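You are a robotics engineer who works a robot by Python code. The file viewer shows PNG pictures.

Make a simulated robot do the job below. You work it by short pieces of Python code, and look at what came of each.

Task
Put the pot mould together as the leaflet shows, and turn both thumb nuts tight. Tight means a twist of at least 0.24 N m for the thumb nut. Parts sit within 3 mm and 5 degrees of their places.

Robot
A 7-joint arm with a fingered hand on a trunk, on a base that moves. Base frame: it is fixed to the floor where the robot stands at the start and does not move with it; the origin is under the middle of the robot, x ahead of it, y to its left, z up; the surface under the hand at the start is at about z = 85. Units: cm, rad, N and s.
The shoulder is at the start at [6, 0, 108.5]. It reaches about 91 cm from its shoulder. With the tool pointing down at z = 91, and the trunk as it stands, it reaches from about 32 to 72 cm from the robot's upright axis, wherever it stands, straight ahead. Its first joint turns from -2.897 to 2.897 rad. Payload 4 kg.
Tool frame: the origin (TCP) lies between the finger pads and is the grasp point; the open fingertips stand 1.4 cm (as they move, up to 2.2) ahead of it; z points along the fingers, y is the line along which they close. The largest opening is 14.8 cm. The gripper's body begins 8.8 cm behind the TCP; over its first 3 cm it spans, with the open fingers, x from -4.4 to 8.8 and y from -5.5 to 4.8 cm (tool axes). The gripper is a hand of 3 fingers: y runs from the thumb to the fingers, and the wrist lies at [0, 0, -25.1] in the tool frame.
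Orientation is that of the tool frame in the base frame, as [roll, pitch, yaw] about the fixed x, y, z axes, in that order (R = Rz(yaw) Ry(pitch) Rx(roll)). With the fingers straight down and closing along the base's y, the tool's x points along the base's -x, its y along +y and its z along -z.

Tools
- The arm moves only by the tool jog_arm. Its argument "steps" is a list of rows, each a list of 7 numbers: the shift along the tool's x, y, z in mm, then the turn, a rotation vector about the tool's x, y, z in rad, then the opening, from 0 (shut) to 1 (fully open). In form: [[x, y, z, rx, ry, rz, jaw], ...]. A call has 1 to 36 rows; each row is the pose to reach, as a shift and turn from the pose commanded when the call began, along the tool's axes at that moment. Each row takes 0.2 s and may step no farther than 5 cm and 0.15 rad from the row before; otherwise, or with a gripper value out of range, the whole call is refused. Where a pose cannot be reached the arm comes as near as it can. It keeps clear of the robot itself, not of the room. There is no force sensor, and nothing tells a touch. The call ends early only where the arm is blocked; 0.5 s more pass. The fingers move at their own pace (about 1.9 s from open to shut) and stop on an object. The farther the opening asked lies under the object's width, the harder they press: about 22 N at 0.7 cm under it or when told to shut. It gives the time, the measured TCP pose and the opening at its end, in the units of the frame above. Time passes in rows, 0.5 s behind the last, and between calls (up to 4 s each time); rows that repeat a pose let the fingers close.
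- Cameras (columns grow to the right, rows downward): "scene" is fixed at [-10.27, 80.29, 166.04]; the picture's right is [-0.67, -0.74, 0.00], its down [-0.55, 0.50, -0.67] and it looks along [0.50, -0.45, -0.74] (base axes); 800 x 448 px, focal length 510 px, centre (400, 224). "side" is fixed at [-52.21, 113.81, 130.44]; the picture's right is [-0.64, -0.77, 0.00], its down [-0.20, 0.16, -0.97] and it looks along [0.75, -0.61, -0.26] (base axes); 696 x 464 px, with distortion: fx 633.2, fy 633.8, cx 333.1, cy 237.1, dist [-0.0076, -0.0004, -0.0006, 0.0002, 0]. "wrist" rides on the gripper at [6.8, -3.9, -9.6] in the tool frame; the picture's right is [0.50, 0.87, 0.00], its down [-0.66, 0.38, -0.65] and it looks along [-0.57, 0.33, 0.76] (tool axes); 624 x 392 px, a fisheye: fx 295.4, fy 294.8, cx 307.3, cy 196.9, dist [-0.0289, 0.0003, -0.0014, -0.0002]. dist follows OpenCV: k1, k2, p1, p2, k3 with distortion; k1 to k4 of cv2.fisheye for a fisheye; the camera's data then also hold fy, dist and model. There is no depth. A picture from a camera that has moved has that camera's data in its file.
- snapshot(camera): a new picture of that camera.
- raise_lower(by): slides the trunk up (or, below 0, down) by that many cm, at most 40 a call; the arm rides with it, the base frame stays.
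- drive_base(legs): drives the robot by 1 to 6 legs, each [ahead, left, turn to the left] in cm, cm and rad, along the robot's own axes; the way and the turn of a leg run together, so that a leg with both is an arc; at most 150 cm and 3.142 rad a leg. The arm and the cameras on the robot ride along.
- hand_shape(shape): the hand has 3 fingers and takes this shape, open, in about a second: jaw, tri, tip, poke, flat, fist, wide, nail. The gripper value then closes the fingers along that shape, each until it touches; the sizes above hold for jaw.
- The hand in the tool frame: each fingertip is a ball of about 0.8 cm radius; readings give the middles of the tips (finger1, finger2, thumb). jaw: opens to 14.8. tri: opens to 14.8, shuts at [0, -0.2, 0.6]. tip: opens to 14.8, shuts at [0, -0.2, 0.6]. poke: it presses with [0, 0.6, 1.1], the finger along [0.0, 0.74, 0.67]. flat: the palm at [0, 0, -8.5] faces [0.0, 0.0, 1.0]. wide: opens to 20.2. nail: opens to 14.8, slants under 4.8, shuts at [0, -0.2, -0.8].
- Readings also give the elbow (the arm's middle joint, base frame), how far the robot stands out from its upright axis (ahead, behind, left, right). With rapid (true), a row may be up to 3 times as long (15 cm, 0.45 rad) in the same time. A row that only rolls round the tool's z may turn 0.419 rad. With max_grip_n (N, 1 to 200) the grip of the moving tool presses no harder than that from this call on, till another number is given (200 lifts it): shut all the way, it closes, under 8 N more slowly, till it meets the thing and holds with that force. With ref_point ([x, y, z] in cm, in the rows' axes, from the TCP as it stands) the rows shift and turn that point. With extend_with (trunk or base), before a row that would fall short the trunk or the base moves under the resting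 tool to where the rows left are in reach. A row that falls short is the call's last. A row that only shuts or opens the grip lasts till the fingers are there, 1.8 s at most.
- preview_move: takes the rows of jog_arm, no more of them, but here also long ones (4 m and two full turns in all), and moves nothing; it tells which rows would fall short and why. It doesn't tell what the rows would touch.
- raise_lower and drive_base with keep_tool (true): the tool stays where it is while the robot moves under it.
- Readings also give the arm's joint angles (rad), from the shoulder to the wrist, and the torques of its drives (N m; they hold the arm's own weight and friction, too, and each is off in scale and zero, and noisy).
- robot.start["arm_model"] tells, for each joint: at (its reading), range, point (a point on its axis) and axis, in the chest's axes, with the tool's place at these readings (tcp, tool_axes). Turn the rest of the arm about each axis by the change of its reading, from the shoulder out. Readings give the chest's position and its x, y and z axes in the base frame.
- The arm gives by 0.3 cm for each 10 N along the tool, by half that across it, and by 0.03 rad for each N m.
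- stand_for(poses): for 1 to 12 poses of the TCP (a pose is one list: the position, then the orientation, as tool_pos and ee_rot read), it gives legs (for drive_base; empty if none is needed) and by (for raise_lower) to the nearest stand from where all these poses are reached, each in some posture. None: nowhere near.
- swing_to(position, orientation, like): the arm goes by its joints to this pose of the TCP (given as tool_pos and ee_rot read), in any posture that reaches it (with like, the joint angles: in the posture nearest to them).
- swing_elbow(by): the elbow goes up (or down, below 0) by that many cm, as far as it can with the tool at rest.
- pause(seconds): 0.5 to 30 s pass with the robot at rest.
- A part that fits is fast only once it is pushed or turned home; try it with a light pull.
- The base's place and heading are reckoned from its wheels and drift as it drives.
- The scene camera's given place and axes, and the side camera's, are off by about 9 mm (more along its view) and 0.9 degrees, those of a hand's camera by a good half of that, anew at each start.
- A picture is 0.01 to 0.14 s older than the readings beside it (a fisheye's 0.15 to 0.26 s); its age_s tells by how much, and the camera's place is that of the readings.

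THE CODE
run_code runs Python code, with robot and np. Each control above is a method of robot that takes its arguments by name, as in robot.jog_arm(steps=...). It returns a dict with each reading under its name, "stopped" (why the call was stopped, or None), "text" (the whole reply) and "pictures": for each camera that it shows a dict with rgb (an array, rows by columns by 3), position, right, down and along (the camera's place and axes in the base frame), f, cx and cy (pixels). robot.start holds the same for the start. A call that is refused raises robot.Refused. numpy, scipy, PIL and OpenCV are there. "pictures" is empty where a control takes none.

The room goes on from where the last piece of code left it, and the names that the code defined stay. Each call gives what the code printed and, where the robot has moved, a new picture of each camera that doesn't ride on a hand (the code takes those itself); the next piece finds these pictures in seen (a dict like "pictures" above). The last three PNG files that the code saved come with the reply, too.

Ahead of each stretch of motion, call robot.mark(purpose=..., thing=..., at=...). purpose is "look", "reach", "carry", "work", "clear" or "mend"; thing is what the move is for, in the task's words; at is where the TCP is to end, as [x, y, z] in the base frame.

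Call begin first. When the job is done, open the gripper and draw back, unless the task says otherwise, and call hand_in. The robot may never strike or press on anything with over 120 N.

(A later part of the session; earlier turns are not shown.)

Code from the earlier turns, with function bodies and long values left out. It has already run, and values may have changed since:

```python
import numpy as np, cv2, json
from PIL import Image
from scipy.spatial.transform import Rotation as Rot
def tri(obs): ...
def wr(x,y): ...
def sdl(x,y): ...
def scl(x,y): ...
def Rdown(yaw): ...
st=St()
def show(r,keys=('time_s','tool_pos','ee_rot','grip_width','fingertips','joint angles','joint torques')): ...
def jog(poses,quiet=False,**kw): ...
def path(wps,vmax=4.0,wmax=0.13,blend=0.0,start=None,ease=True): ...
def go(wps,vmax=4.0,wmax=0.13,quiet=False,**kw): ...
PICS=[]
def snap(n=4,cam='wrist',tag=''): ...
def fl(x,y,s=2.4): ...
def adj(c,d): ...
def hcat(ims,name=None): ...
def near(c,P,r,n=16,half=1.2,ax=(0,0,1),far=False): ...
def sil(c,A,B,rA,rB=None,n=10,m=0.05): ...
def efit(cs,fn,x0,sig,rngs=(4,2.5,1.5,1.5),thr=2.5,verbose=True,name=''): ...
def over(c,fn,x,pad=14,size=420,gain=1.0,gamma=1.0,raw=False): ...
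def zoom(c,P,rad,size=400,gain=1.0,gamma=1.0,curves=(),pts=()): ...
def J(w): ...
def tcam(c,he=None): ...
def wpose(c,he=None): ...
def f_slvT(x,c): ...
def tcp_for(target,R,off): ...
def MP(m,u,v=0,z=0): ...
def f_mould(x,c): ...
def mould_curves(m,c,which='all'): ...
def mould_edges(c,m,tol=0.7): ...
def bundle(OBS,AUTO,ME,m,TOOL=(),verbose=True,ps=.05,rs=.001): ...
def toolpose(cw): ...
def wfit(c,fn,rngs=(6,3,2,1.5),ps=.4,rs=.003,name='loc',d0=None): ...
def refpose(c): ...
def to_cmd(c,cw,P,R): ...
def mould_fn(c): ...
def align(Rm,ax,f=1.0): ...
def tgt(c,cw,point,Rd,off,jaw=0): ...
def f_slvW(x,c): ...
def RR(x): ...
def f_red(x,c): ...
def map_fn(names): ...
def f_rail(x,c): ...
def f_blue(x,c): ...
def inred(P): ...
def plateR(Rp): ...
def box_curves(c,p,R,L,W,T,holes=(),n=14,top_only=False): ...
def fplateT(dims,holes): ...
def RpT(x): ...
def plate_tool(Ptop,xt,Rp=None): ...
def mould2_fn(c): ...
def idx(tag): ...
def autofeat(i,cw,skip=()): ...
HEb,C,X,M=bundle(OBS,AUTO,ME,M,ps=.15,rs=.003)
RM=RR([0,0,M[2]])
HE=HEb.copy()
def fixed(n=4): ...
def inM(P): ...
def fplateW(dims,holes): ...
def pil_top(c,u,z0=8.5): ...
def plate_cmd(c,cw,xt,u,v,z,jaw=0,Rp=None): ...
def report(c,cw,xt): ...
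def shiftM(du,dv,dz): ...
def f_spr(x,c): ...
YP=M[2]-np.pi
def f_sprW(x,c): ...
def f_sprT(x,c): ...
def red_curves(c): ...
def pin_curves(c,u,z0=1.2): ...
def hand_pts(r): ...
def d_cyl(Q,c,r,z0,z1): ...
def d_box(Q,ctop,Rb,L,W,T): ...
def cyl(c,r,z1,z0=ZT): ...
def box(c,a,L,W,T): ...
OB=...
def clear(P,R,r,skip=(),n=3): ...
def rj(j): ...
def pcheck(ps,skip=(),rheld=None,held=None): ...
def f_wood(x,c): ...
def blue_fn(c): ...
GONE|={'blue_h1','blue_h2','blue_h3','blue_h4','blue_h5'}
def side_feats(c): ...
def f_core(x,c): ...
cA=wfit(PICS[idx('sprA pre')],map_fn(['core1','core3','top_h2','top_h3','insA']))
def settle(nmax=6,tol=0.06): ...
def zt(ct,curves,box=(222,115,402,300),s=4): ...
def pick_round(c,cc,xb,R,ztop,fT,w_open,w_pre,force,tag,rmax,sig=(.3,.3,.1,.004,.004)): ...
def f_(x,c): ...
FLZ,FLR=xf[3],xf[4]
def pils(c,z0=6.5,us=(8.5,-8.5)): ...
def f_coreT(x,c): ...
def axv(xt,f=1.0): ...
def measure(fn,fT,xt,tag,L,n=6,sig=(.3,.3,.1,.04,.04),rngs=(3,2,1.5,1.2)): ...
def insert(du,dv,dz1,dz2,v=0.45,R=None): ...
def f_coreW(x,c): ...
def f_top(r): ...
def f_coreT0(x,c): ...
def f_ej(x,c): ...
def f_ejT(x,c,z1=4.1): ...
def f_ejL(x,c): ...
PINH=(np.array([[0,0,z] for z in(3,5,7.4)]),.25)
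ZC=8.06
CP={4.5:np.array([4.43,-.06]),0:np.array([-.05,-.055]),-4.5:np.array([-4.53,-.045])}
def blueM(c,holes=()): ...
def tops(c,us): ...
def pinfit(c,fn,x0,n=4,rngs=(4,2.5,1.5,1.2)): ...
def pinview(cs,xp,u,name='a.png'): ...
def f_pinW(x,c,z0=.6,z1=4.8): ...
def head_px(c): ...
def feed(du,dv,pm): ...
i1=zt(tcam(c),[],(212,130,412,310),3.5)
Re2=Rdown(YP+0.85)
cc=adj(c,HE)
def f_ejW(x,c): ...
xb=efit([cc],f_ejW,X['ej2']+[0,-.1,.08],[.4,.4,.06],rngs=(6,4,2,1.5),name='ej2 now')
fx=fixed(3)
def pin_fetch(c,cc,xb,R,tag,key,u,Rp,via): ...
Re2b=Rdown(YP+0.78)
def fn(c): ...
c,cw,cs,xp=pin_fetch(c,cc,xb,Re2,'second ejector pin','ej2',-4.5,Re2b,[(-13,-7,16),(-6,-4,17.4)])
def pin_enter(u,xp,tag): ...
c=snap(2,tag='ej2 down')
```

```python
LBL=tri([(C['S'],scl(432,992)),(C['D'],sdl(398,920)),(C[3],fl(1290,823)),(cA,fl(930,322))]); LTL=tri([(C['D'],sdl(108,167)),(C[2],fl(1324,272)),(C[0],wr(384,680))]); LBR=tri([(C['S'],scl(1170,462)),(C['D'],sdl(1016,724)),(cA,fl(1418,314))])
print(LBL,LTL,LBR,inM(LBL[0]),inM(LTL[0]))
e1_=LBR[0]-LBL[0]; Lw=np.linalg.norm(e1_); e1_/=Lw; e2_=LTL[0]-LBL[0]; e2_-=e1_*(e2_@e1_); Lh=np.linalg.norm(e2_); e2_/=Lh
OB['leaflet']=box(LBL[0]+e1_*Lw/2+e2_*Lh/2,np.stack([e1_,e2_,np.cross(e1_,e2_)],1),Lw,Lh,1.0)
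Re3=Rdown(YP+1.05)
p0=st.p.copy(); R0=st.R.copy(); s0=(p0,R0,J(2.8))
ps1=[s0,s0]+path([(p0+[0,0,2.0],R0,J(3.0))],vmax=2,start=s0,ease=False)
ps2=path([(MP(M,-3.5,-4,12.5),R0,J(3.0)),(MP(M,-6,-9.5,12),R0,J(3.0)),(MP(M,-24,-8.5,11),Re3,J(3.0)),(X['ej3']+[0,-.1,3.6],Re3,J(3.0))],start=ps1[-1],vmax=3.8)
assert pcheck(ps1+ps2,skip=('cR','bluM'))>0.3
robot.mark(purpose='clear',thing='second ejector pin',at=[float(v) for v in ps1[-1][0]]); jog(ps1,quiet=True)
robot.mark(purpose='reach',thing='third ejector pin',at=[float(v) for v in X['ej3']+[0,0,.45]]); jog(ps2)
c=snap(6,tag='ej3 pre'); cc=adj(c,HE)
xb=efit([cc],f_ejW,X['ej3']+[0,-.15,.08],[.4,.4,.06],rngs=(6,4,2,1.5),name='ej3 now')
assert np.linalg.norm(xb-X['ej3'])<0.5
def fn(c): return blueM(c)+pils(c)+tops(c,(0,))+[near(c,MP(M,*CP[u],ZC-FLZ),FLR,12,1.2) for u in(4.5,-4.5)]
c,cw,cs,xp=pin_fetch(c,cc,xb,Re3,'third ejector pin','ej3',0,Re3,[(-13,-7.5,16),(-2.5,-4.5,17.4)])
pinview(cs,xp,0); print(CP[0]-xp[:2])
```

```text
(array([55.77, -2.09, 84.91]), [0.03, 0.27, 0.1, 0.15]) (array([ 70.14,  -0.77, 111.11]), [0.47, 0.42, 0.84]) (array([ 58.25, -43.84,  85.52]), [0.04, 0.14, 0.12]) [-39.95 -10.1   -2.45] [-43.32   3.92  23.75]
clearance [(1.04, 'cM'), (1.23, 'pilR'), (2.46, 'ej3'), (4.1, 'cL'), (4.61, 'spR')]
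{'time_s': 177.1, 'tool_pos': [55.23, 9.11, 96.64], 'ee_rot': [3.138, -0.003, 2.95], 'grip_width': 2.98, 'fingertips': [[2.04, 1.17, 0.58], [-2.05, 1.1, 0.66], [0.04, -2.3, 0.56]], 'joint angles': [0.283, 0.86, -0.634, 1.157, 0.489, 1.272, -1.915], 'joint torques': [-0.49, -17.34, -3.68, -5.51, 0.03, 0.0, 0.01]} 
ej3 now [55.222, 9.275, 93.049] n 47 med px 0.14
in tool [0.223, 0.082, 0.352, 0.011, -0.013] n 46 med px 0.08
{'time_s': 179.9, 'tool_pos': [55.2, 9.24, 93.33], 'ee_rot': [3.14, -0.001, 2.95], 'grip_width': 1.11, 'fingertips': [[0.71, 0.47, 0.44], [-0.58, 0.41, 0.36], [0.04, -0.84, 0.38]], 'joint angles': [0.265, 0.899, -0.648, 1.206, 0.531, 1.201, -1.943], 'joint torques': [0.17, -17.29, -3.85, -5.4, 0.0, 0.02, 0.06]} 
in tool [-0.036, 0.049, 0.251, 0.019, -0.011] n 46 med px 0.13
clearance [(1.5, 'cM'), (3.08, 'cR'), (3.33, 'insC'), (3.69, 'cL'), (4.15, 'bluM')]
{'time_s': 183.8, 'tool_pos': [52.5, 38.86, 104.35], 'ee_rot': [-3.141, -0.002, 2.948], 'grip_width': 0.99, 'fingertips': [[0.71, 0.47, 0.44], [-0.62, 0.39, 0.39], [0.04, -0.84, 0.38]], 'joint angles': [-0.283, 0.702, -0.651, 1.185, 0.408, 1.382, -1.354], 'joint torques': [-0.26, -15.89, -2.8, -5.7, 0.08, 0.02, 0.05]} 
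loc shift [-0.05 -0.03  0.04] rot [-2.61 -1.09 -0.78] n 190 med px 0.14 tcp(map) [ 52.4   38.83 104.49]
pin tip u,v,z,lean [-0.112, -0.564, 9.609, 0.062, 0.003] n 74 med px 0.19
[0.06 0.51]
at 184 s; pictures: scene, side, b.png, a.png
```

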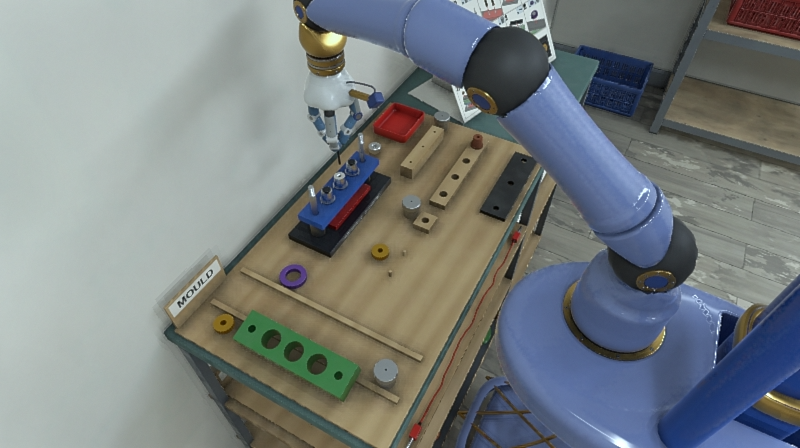

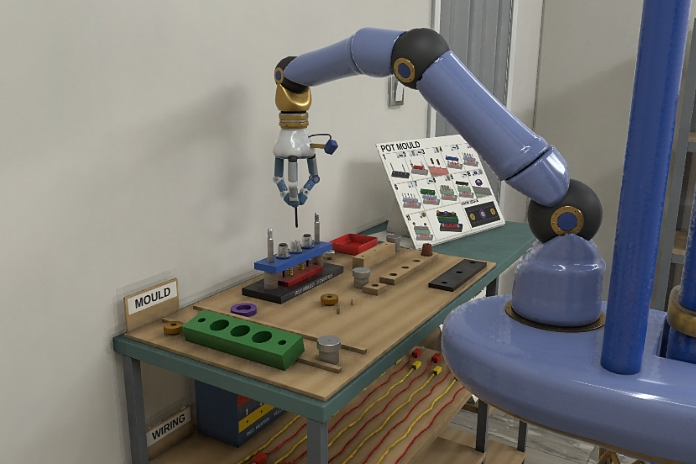

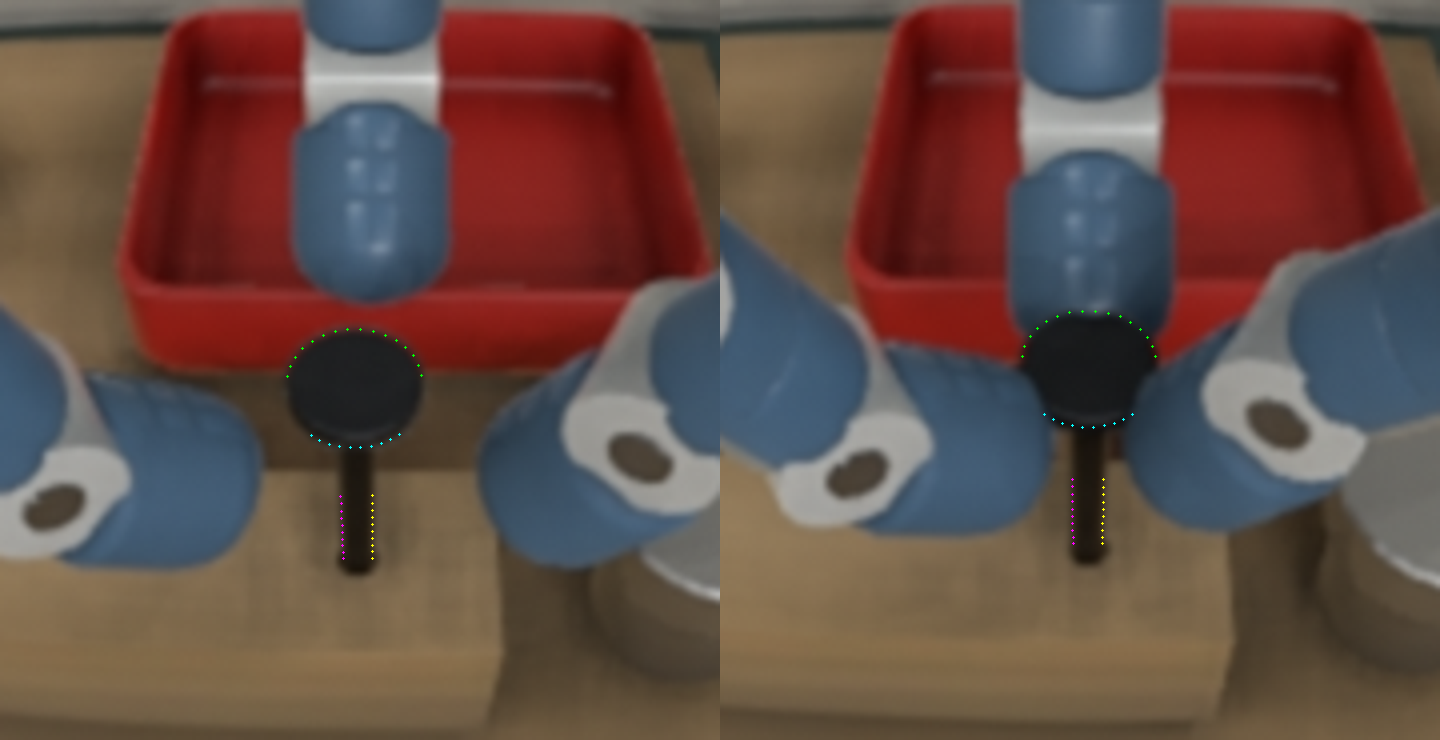

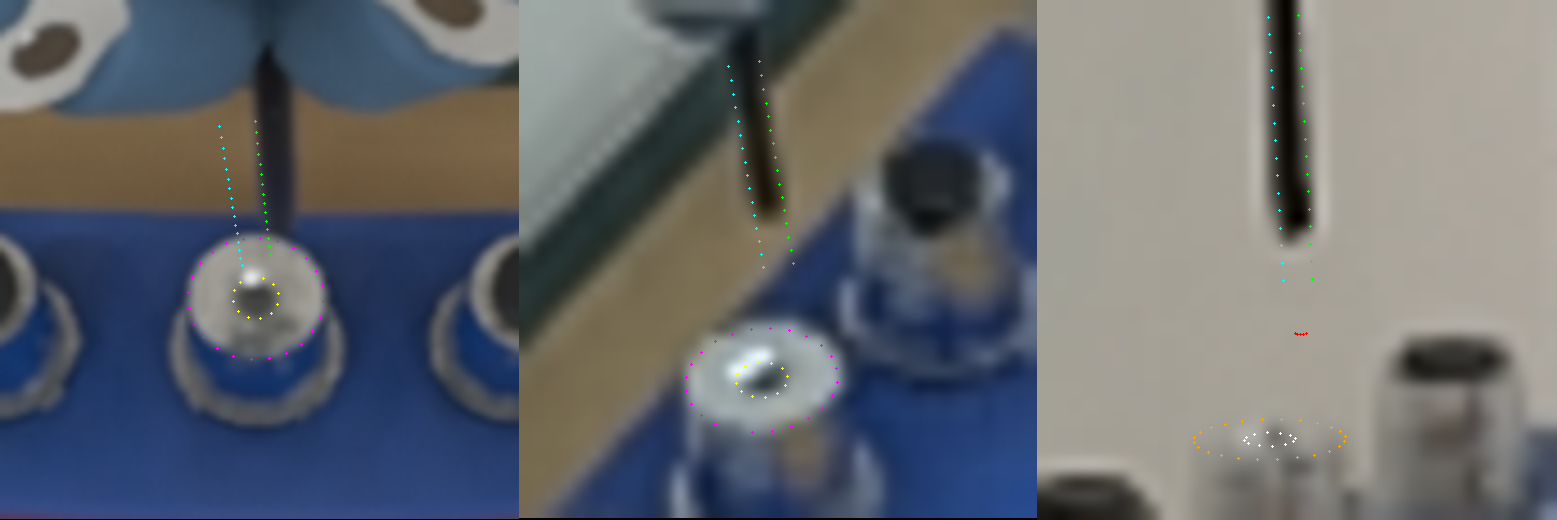

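```python
def f_pinW(x,c,z0=.6,z1=3.6):
    up=RM@np.array([x[3],-x[4],1.]); up/=np.linalg.norm(up); B=MP(M,*x[:3])
    out=sil(c,B+up*z0,B+up*z1,.205,n=16)
    if c['cam']=='side': out+=[near(c,B+up*.05,.1,5,.9,ax=up)]*3
    return out
xp=efit(cs,f_pinW,[-.35,-.25,11.0,0.02,0.02],[.4,.4,.3,.05,.05],rngs=(3,2,1.5,1.2),name='pin tip u,v,z,lean')
pinview(cs,xp,0); print(CP[0]-xp[:2])
pm,Rm=toolpose(cw); print('tip in tool',Rm.T@(MP(M,*xp[:3])-pm))
zt(tcam(c),[],(212,110,412,310),4).save('b.png')
```

```text
pin tip u,v,z,lean [-0.371, -0.272, 10.938, 0.036, 0.013] n 111 med px 0.10
[0.32 0.22]
tip in tool [-0.01 -0.25  6.19]
at 184 s; pictures: a.png, b.png
```

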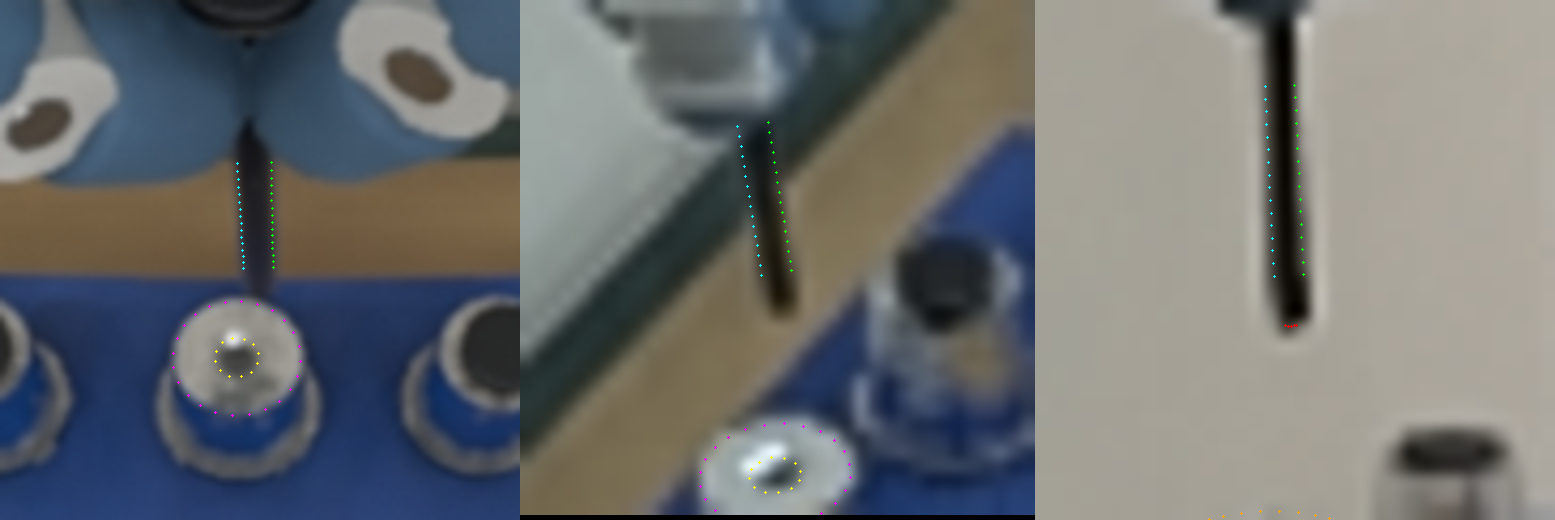

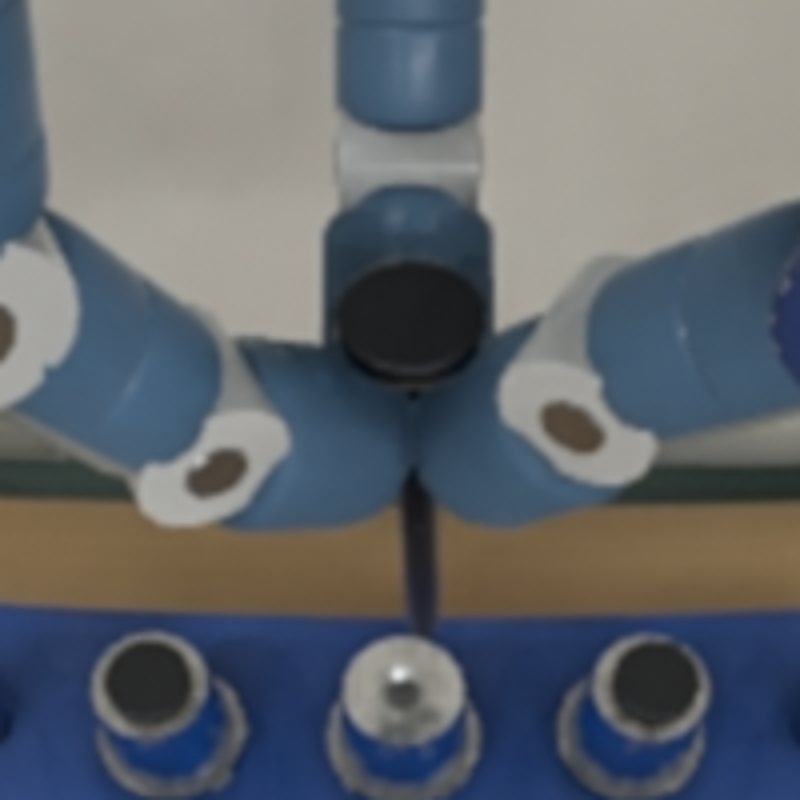

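```python
import inspect
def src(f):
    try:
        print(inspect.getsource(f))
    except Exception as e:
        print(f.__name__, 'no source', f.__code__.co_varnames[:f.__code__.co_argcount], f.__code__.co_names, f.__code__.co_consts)
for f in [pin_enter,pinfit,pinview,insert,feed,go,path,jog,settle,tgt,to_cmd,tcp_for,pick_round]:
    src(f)
print(st.p, st.R, st.jaw, xp, CP)
```

```text
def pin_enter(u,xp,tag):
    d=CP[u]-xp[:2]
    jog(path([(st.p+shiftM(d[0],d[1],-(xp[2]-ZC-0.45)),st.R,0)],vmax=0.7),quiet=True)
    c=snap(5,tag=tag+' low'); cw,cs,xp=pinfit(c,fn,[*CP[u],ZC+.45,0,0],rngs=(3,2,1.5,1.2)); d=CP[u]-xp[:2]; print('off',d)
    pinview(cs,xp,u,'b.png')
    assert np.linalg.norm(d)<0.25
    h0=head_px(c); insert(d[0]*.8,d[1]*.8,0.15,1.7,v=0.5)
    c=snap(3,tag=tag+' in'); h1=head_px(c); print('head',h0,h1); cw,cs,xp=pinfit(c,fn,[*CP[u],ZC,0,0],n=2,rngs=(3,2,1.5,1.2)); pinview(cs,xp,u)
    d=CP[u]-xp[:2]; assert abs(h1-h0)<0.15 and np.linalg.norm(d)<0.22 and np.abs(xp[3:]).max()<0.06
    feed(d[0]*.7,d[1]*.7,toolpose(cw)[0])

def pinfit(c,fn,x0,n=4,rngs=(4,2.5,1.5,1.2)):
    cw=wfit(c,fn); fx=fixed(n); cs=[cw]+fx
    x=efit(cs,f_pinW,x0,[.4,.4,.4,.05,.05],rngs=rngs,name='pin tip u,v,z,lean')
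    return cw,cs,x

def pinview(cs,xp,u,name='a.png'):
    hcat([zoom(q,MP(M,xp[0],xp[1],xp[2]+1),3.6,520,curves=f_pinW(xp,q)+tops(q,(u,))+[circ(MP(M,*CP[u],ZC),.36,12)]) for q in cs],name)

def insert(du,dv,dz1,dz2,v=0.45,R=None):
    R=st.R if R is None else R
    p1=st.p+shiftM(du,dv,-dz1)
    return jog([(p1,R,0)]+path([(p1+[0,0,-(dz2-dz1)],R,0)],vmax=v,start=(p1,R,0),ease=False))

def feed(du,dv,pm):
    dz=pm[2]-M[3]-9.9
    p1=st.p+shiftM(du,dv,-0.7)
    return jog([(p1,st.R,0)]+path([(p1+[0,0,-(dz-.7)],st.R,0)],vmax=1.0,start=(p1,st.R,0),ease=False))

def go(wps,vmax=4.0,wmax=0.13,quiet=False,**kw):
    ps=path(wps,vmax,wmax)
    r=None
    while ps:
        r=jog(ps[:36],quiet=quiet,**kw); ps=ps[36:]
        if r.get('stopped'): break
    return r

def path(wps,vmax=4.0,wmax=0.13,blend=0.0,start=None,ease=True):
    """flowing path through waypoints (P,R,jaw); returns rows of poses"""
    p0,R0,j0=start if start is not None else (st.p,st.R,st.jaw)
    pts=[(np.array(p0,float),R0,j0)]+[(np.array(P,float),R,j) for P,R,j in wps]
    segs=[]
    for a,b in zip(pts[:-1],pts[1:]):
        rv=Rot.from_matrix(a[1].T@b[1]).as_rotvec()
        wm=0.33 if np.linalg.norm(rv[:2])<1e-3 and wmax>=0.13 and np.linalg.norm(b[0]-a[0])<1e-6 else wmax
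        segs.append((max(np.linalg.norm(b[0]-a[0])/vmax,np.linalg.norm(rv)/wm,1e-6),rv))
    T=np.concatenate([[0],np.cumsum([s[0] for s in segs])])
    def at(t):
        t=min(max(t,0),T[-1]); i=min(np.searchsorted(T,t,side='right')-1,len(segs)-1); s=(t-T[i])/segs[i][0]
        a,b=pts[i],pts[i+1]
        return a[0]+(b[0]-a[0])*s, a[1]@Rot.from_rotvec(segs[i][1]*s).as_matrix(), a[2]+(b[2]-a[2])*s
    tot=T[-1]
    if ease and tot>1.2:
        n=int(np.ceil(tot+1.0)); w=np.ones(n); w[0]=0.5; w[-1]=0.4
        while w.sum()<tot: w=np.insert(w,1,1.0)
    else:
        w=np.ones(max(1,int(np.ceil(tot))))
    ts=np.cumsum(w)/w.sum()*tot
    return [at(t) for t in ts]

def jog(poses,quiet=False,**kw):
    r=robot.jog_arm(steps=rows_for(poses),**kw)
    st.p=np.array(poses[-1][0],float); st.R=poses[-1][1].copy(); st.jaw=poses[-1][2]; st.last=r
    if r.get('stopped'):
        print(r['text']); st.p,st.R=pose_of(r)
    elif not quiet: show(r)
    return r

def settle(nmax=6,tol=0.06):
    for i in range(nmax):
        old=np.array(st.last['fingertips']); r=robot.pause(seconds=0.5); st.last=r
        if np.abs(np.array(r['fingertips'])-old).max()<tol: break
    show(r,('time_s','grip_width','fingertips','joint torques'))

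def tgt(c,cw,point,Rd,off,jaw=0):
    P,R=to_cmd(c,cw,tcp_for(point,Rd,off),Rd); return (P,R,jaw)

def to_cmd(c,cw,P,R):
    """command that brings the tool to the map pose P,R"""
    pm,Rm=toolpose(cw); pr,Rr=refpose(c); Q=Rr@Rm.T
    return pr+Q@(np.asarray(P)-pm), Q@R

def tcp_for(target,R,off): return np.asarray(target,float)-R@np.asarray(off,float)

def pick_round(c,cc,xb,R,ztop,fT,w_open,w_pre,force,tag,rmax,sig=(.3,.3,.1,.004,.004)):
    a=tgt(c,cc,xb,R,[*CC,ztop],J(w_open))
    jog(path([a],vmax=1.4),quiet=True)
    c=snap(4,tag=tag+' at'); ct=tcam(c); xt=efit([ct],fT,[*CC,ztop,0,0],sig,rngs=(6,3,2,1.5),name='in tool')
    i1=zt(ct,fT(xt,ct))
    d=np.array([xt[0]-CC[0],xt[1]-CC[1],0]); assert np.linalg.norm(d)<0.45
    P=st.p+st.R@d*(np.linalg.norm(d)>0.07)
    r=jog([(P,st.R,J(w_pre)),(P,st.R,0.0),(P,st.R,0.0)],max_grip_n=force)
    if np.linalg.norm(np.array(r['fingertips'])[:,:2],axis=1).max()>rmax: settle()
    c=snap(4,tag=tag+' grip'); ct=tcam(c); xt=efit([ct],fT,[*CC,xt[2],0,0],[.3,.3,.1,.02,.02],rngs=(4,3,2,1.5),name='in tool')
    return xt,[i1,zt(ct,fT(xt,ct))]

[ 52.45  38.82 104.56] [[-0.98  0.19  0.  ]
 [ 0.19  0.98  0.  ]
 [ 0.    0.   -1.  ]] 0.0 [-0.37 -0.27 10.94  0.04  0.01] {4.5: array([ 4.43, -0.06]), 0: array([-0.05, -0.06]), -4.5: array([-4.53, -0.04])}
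at 184 s; pictures: none, as the robot has not moved
```

```python
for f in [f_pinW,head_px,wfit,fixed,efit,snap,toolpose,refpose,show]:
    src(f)
c=snap(4,tag='pin3 over b')
cw,cs,xp=pinfit(c,fn,xp,rngs=(3,2,1.5,1.2)); pinview(cs,xp,0)
print(xp, toolpose(cw)[0])
```

```text
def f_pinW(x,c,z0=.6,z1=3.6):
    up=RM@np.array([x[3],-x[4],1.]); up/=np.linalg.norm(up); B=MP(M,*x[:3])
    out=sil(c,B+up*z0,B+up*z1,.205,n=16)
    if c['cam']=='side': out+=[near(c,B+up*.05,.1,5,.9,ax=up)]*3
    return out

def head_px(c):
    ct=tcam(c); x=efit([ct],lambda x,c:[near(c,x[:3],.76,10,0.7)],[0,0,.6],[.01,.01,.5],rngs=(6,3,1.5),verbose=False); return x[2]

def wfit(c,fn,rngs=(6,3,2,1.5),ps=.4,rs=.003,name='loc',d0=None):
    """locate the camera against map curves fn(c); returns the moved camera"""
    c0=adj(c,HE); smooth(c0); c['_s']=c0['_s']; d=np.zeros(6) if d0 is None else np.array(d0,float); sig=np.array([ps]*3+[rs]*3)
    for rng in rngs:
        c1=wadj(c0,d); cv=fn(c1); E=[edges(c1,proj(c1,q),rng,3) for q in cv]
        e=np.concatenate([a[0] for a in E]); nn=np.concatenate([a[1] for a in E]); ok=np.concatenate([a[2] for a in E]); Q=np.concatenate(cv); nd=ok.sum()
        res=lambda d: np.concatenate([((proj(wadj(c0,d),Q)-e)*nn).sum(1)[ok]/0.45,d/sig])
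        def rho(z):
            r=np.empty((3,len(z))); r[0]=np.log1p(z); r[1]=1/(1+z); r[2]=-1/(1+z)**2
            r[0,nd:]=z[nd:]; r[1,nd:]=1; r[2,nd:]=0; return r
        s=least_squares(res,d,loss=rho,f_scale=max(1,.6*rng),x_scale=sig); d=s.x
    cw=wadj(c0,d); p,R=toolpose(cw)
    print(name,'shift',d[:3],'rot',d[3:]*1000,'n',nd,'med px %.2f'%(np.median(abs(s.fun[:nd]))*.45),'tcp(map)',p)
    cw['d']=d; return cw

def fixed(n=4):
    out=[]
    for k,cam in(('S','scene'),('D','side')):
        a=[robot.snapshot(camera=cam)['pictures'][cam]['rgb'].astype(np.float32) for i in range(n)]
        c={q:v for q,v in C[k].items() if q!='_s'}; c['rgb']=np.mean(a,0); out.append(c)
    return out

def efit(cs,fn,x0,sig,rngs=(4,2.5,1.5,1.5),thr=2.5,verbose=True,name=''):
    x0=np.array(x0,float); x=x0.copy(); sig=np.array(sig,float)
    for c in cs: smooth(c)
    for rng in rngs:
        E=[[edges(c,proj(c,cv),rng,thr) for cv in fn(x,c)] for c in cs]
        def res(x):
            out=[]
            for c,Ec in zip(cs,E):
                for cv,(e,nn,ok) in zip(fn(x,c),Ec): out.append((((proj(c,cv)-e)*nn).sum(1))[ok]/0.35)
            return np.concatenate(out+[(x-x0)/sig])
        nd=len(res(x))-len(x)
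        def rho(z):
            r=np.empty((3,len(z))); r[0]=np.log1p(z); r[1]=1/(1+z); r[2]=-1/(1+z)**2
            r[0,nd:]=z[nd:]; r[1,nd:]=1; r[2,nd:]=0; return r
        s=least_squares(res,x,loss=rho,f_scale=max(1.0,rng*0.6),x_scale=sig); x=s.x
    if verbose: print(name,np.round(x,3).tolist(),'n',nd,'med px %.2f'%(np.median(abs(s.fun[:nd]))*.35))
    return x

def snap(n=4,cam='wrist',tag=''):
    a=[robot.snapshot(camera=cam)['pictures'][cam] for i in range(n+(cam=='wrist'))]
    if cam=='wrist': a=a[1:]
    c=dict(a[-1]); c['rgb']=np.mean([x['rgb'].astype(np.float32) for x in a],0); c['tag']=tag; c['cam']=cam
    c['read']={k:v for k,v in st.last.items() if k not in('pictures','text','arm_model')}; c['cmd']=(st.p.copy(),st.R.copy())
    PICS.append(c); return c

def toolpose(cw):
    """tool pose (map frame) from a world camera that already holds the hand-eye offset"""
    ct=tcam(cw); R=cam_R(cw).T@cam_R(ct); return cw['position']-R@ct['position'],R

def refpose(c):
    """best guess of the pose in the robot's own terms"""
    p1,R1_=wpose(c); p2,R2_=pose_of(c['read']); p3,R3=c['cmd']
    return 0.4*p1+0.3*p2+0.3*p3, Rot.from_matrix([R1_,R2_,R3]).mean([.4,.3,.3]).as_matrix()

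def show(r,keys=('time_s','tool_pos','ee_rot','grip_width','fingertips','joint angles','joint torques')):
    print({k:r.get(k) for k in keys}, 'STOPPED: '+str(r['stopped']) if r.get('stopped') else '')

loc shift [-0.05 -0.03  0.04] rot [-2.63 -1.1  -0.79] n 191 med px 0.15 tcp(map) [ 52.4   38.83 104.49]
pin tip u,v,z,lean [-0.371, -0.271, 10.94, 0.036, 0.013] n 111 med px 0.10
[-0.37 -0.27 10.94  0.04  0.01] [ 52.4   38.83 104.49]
at 184 s; pictures: a.png
```

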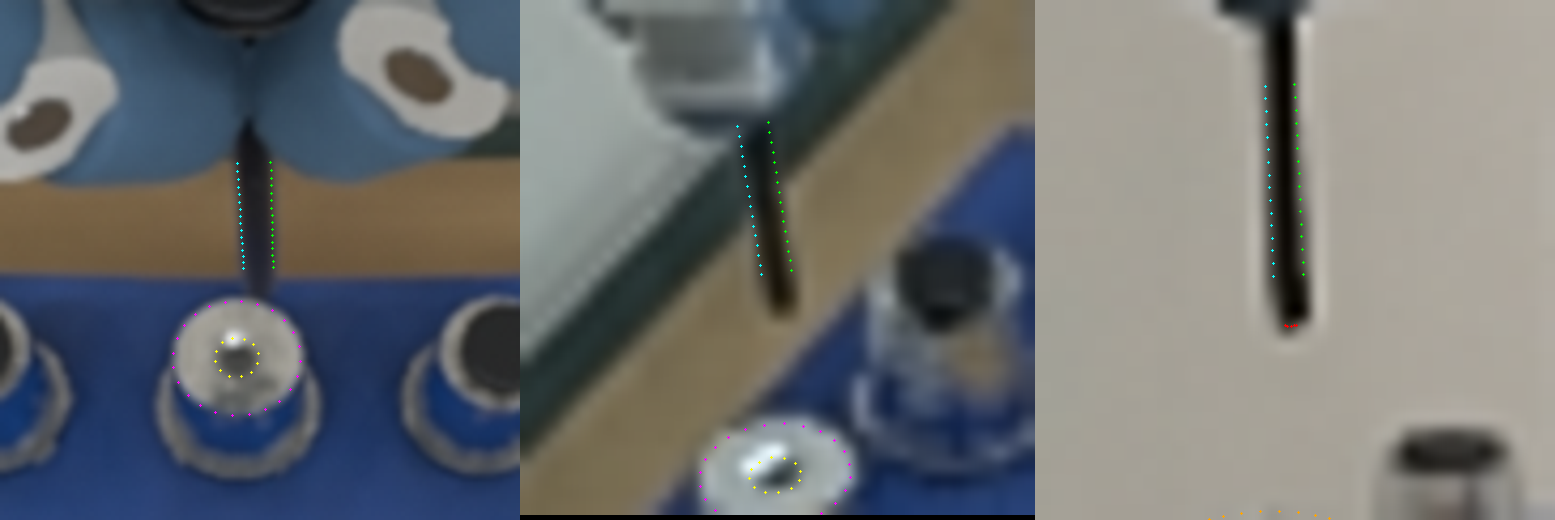

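```python
pm,Rm=toolpose(cw); tip=MP(M,*xp[:3]); up=RM@np.array([xp[3],-xp[4],1.]); up/=np.linalg.norm(up)
axr=np.cross(up,[0,0,1.]); Q=Rot.from_rotvec(axr).as_matrix(); off=Rm.T@(tip-pm); print(off,axr)
a=tgt(c,cw,MP(M,*CP[0],ZC+0.45),Q@Rm,off,0); print(a[0]-st.p)
robot.mark(purpose='carry',thing='ejector pin',at=MP(M,*CP[0],9.9).tolist())
jog(path([a],vmax=0.7),quiet=True)
c=snap(5,tag='pin3 low'); cw,cs,xp=pinfit(c,fn,[*CP[0],ZC+.45,0,0],rngs=(3,2,1.5,1.2)); d=CP[0]-xp[:2]; print('off',d)
pinview(cs,xp,0,'b.png')
```

```text
[-0.01 -0.25  6.19] [ 0.04 -0.    0.  ]
[ 0.11  0.18 -2.53]
loc shift [-0.05  0.03  0.05] rot [-0.57 -0.87 -0.59] n 180 med px 0.15 tcp(map) [ 52.52  39.03 102.12]
pin tip u,v,z,lean [0.0, 0.03, 8.543, -0.0, -0.033] n 111 med px 0.07
off [-0.05 -0.08]
at 185 s; pictures: scene, side, b.png
```

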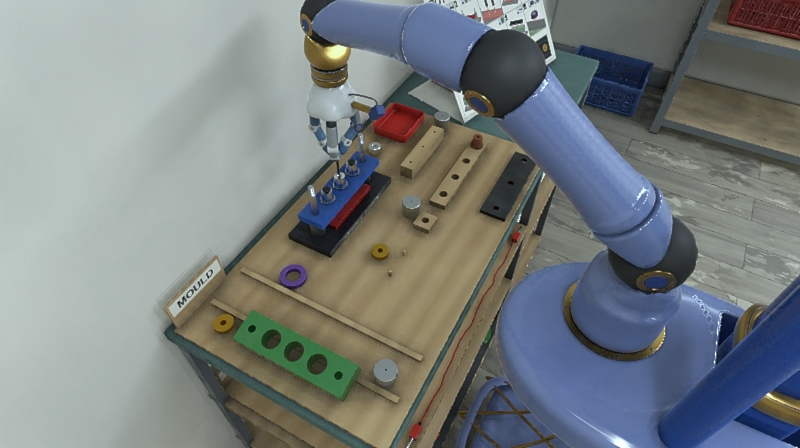

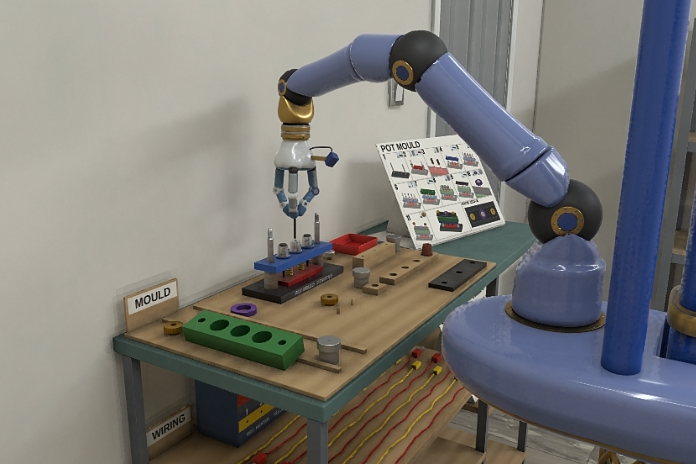

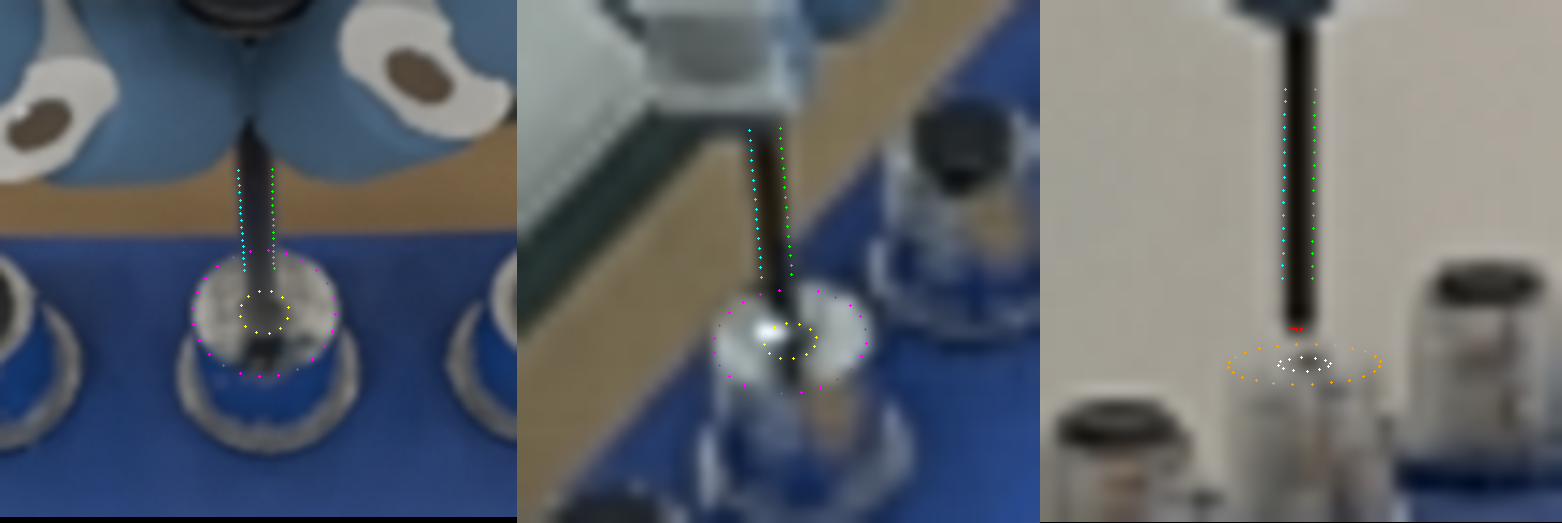

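```python
insert(-0.045,-0.05,0.15,1.7,v=0.5)
c=snap(4,tag='pin3 in'); cw,cs,xp=pinfit(c,fn,[*CP[0],ZC,0,0],n=3,rngs=(3,2,1.5,1.2)); pinview(cs,xp,0)
i0=PICS[idx('pin3 low')]
hcat([Image.fromarray(np.clip(q['rgb'],0,255).astype(np.uint8)).crop((200,30,420,250)).resize((660,660),Image.BICUBIC) for q in (i0,c)],'b.png')
```

```text
{'time_s': 186.5, 'tool_pos': [52.32, 39.04, 100.29], 'ee_rot': [3.107, -0.008, 2.949], 'grip_width': 0.99, 'fingertips': [[0.71, 0.47, 0.44], [-0.62, 0.39, 0.39], [0.04, -0.84, 0.38]], 'joint angles': [-0.286, 0.723, -0.648, 1.285, 0.468, 1.272, -1.405], 'joint torques': [-0.33, -16.01, -3.35, -5.72, 0.04, 0.0, 0.08]} 
loc shift [-0.06  0.06  0.09] rot [ 0.84 -2.61  0.2 ] n 175 med px 0.16 tcp(map) [ 52.4   38.92 100.47]
pin tip u,v,z,lean [-0.067, -0.104, 7.883, 0.005, -0.008] n 102 med px 0.13
at 186 s; pictures: scene, side, a.png, b.png
```

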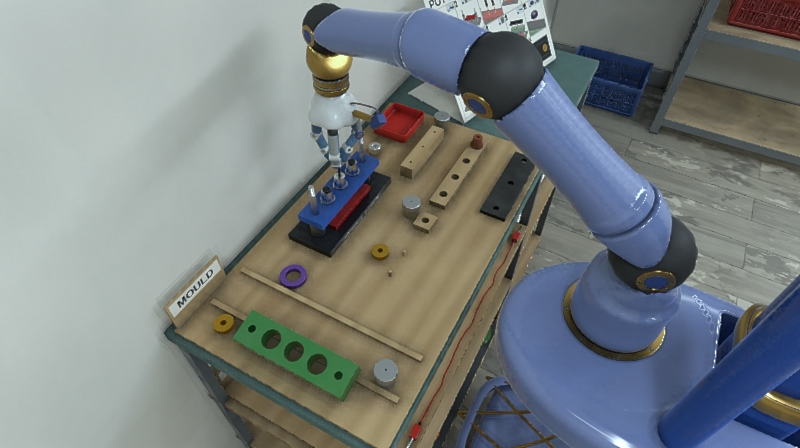

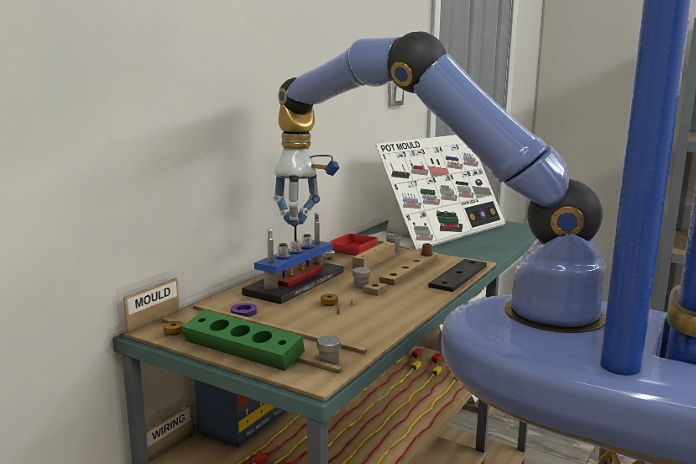

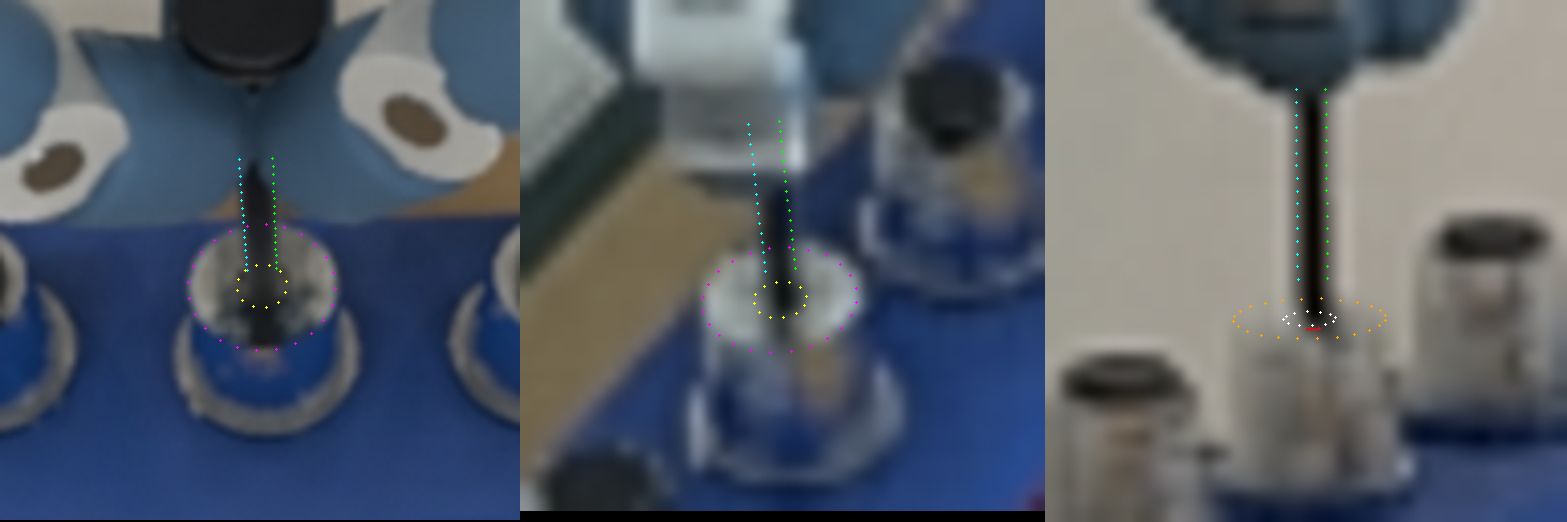

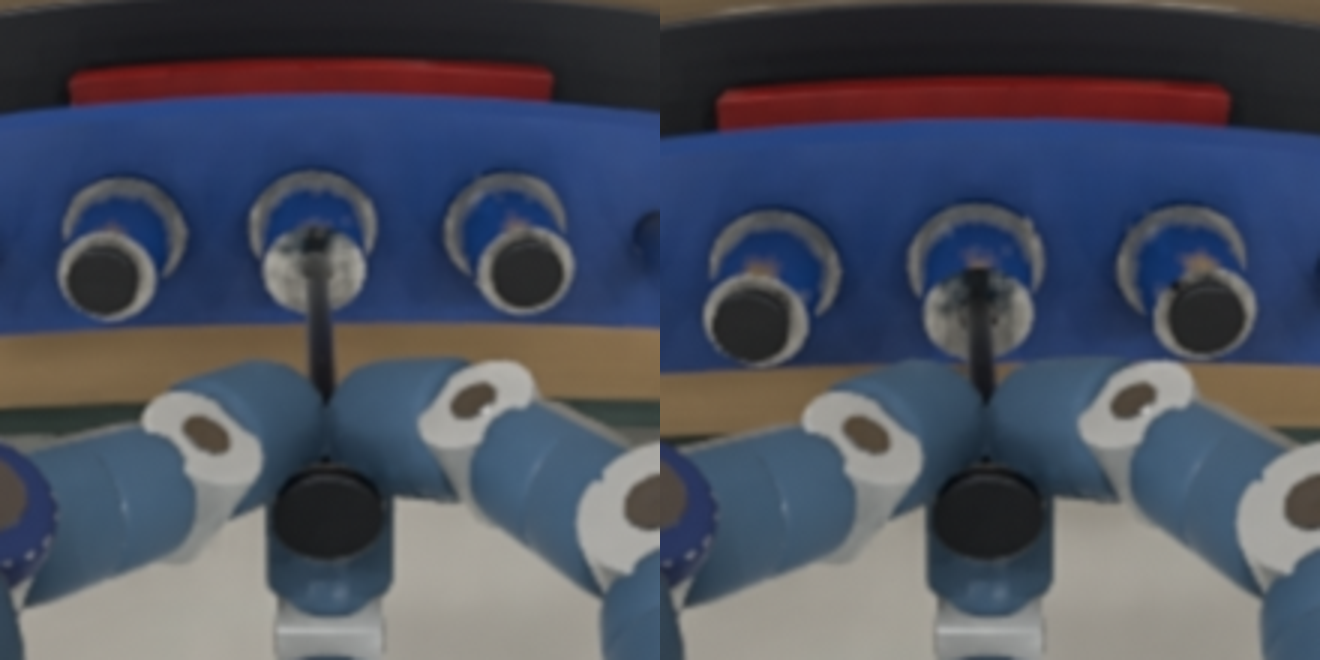

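```python
feed(0.02,0.03,toolpose(cw)[0])
c=snap(3,tag='pin3 fed')
robot.mark(purpose='clear',thing='ejector pin',at=(st.p+[0,0,2]).tolist())
jog([(st.p,st.R,J(2.8)),(st.p,st.R,J(2.8))],quiet=True)
c2=snap(3,tag='pin3 rel')
hcat([Image.fromarray(np.clip(q['rgb'],0,255).astype(np.uint8)).crop((200,30,420,250)).resize((660,660),Image.BICUBIC) for q in (c,c2)],'b.png')
fx=fixed(3)
hcat([zoom(q,MP(M,0,0,7),16,700) for q in fx],'a.png')
```

```text
{'time_s': 187.6, 'tool_pos': [52.4, 38.83, 97.19], 'ee_rot': [3.107, -0.006, 2.949], 'grip_width': 0.99, 'fingertips': [[0.71, 0.47, 0.44], [-0.62, 0.39, 0.39], [0.04, -0.84, 0.38]], 'joint angles': [-0.279, 0.752, -0.623, 1.332, 0.482, 1.196, -1.419], 'joint torques': [-0.34, -15.56, -3.06, -5.66, 0.06, -0.03, 0.1]}
at 189 s; pictures: scene, side, b.png, a.png
```

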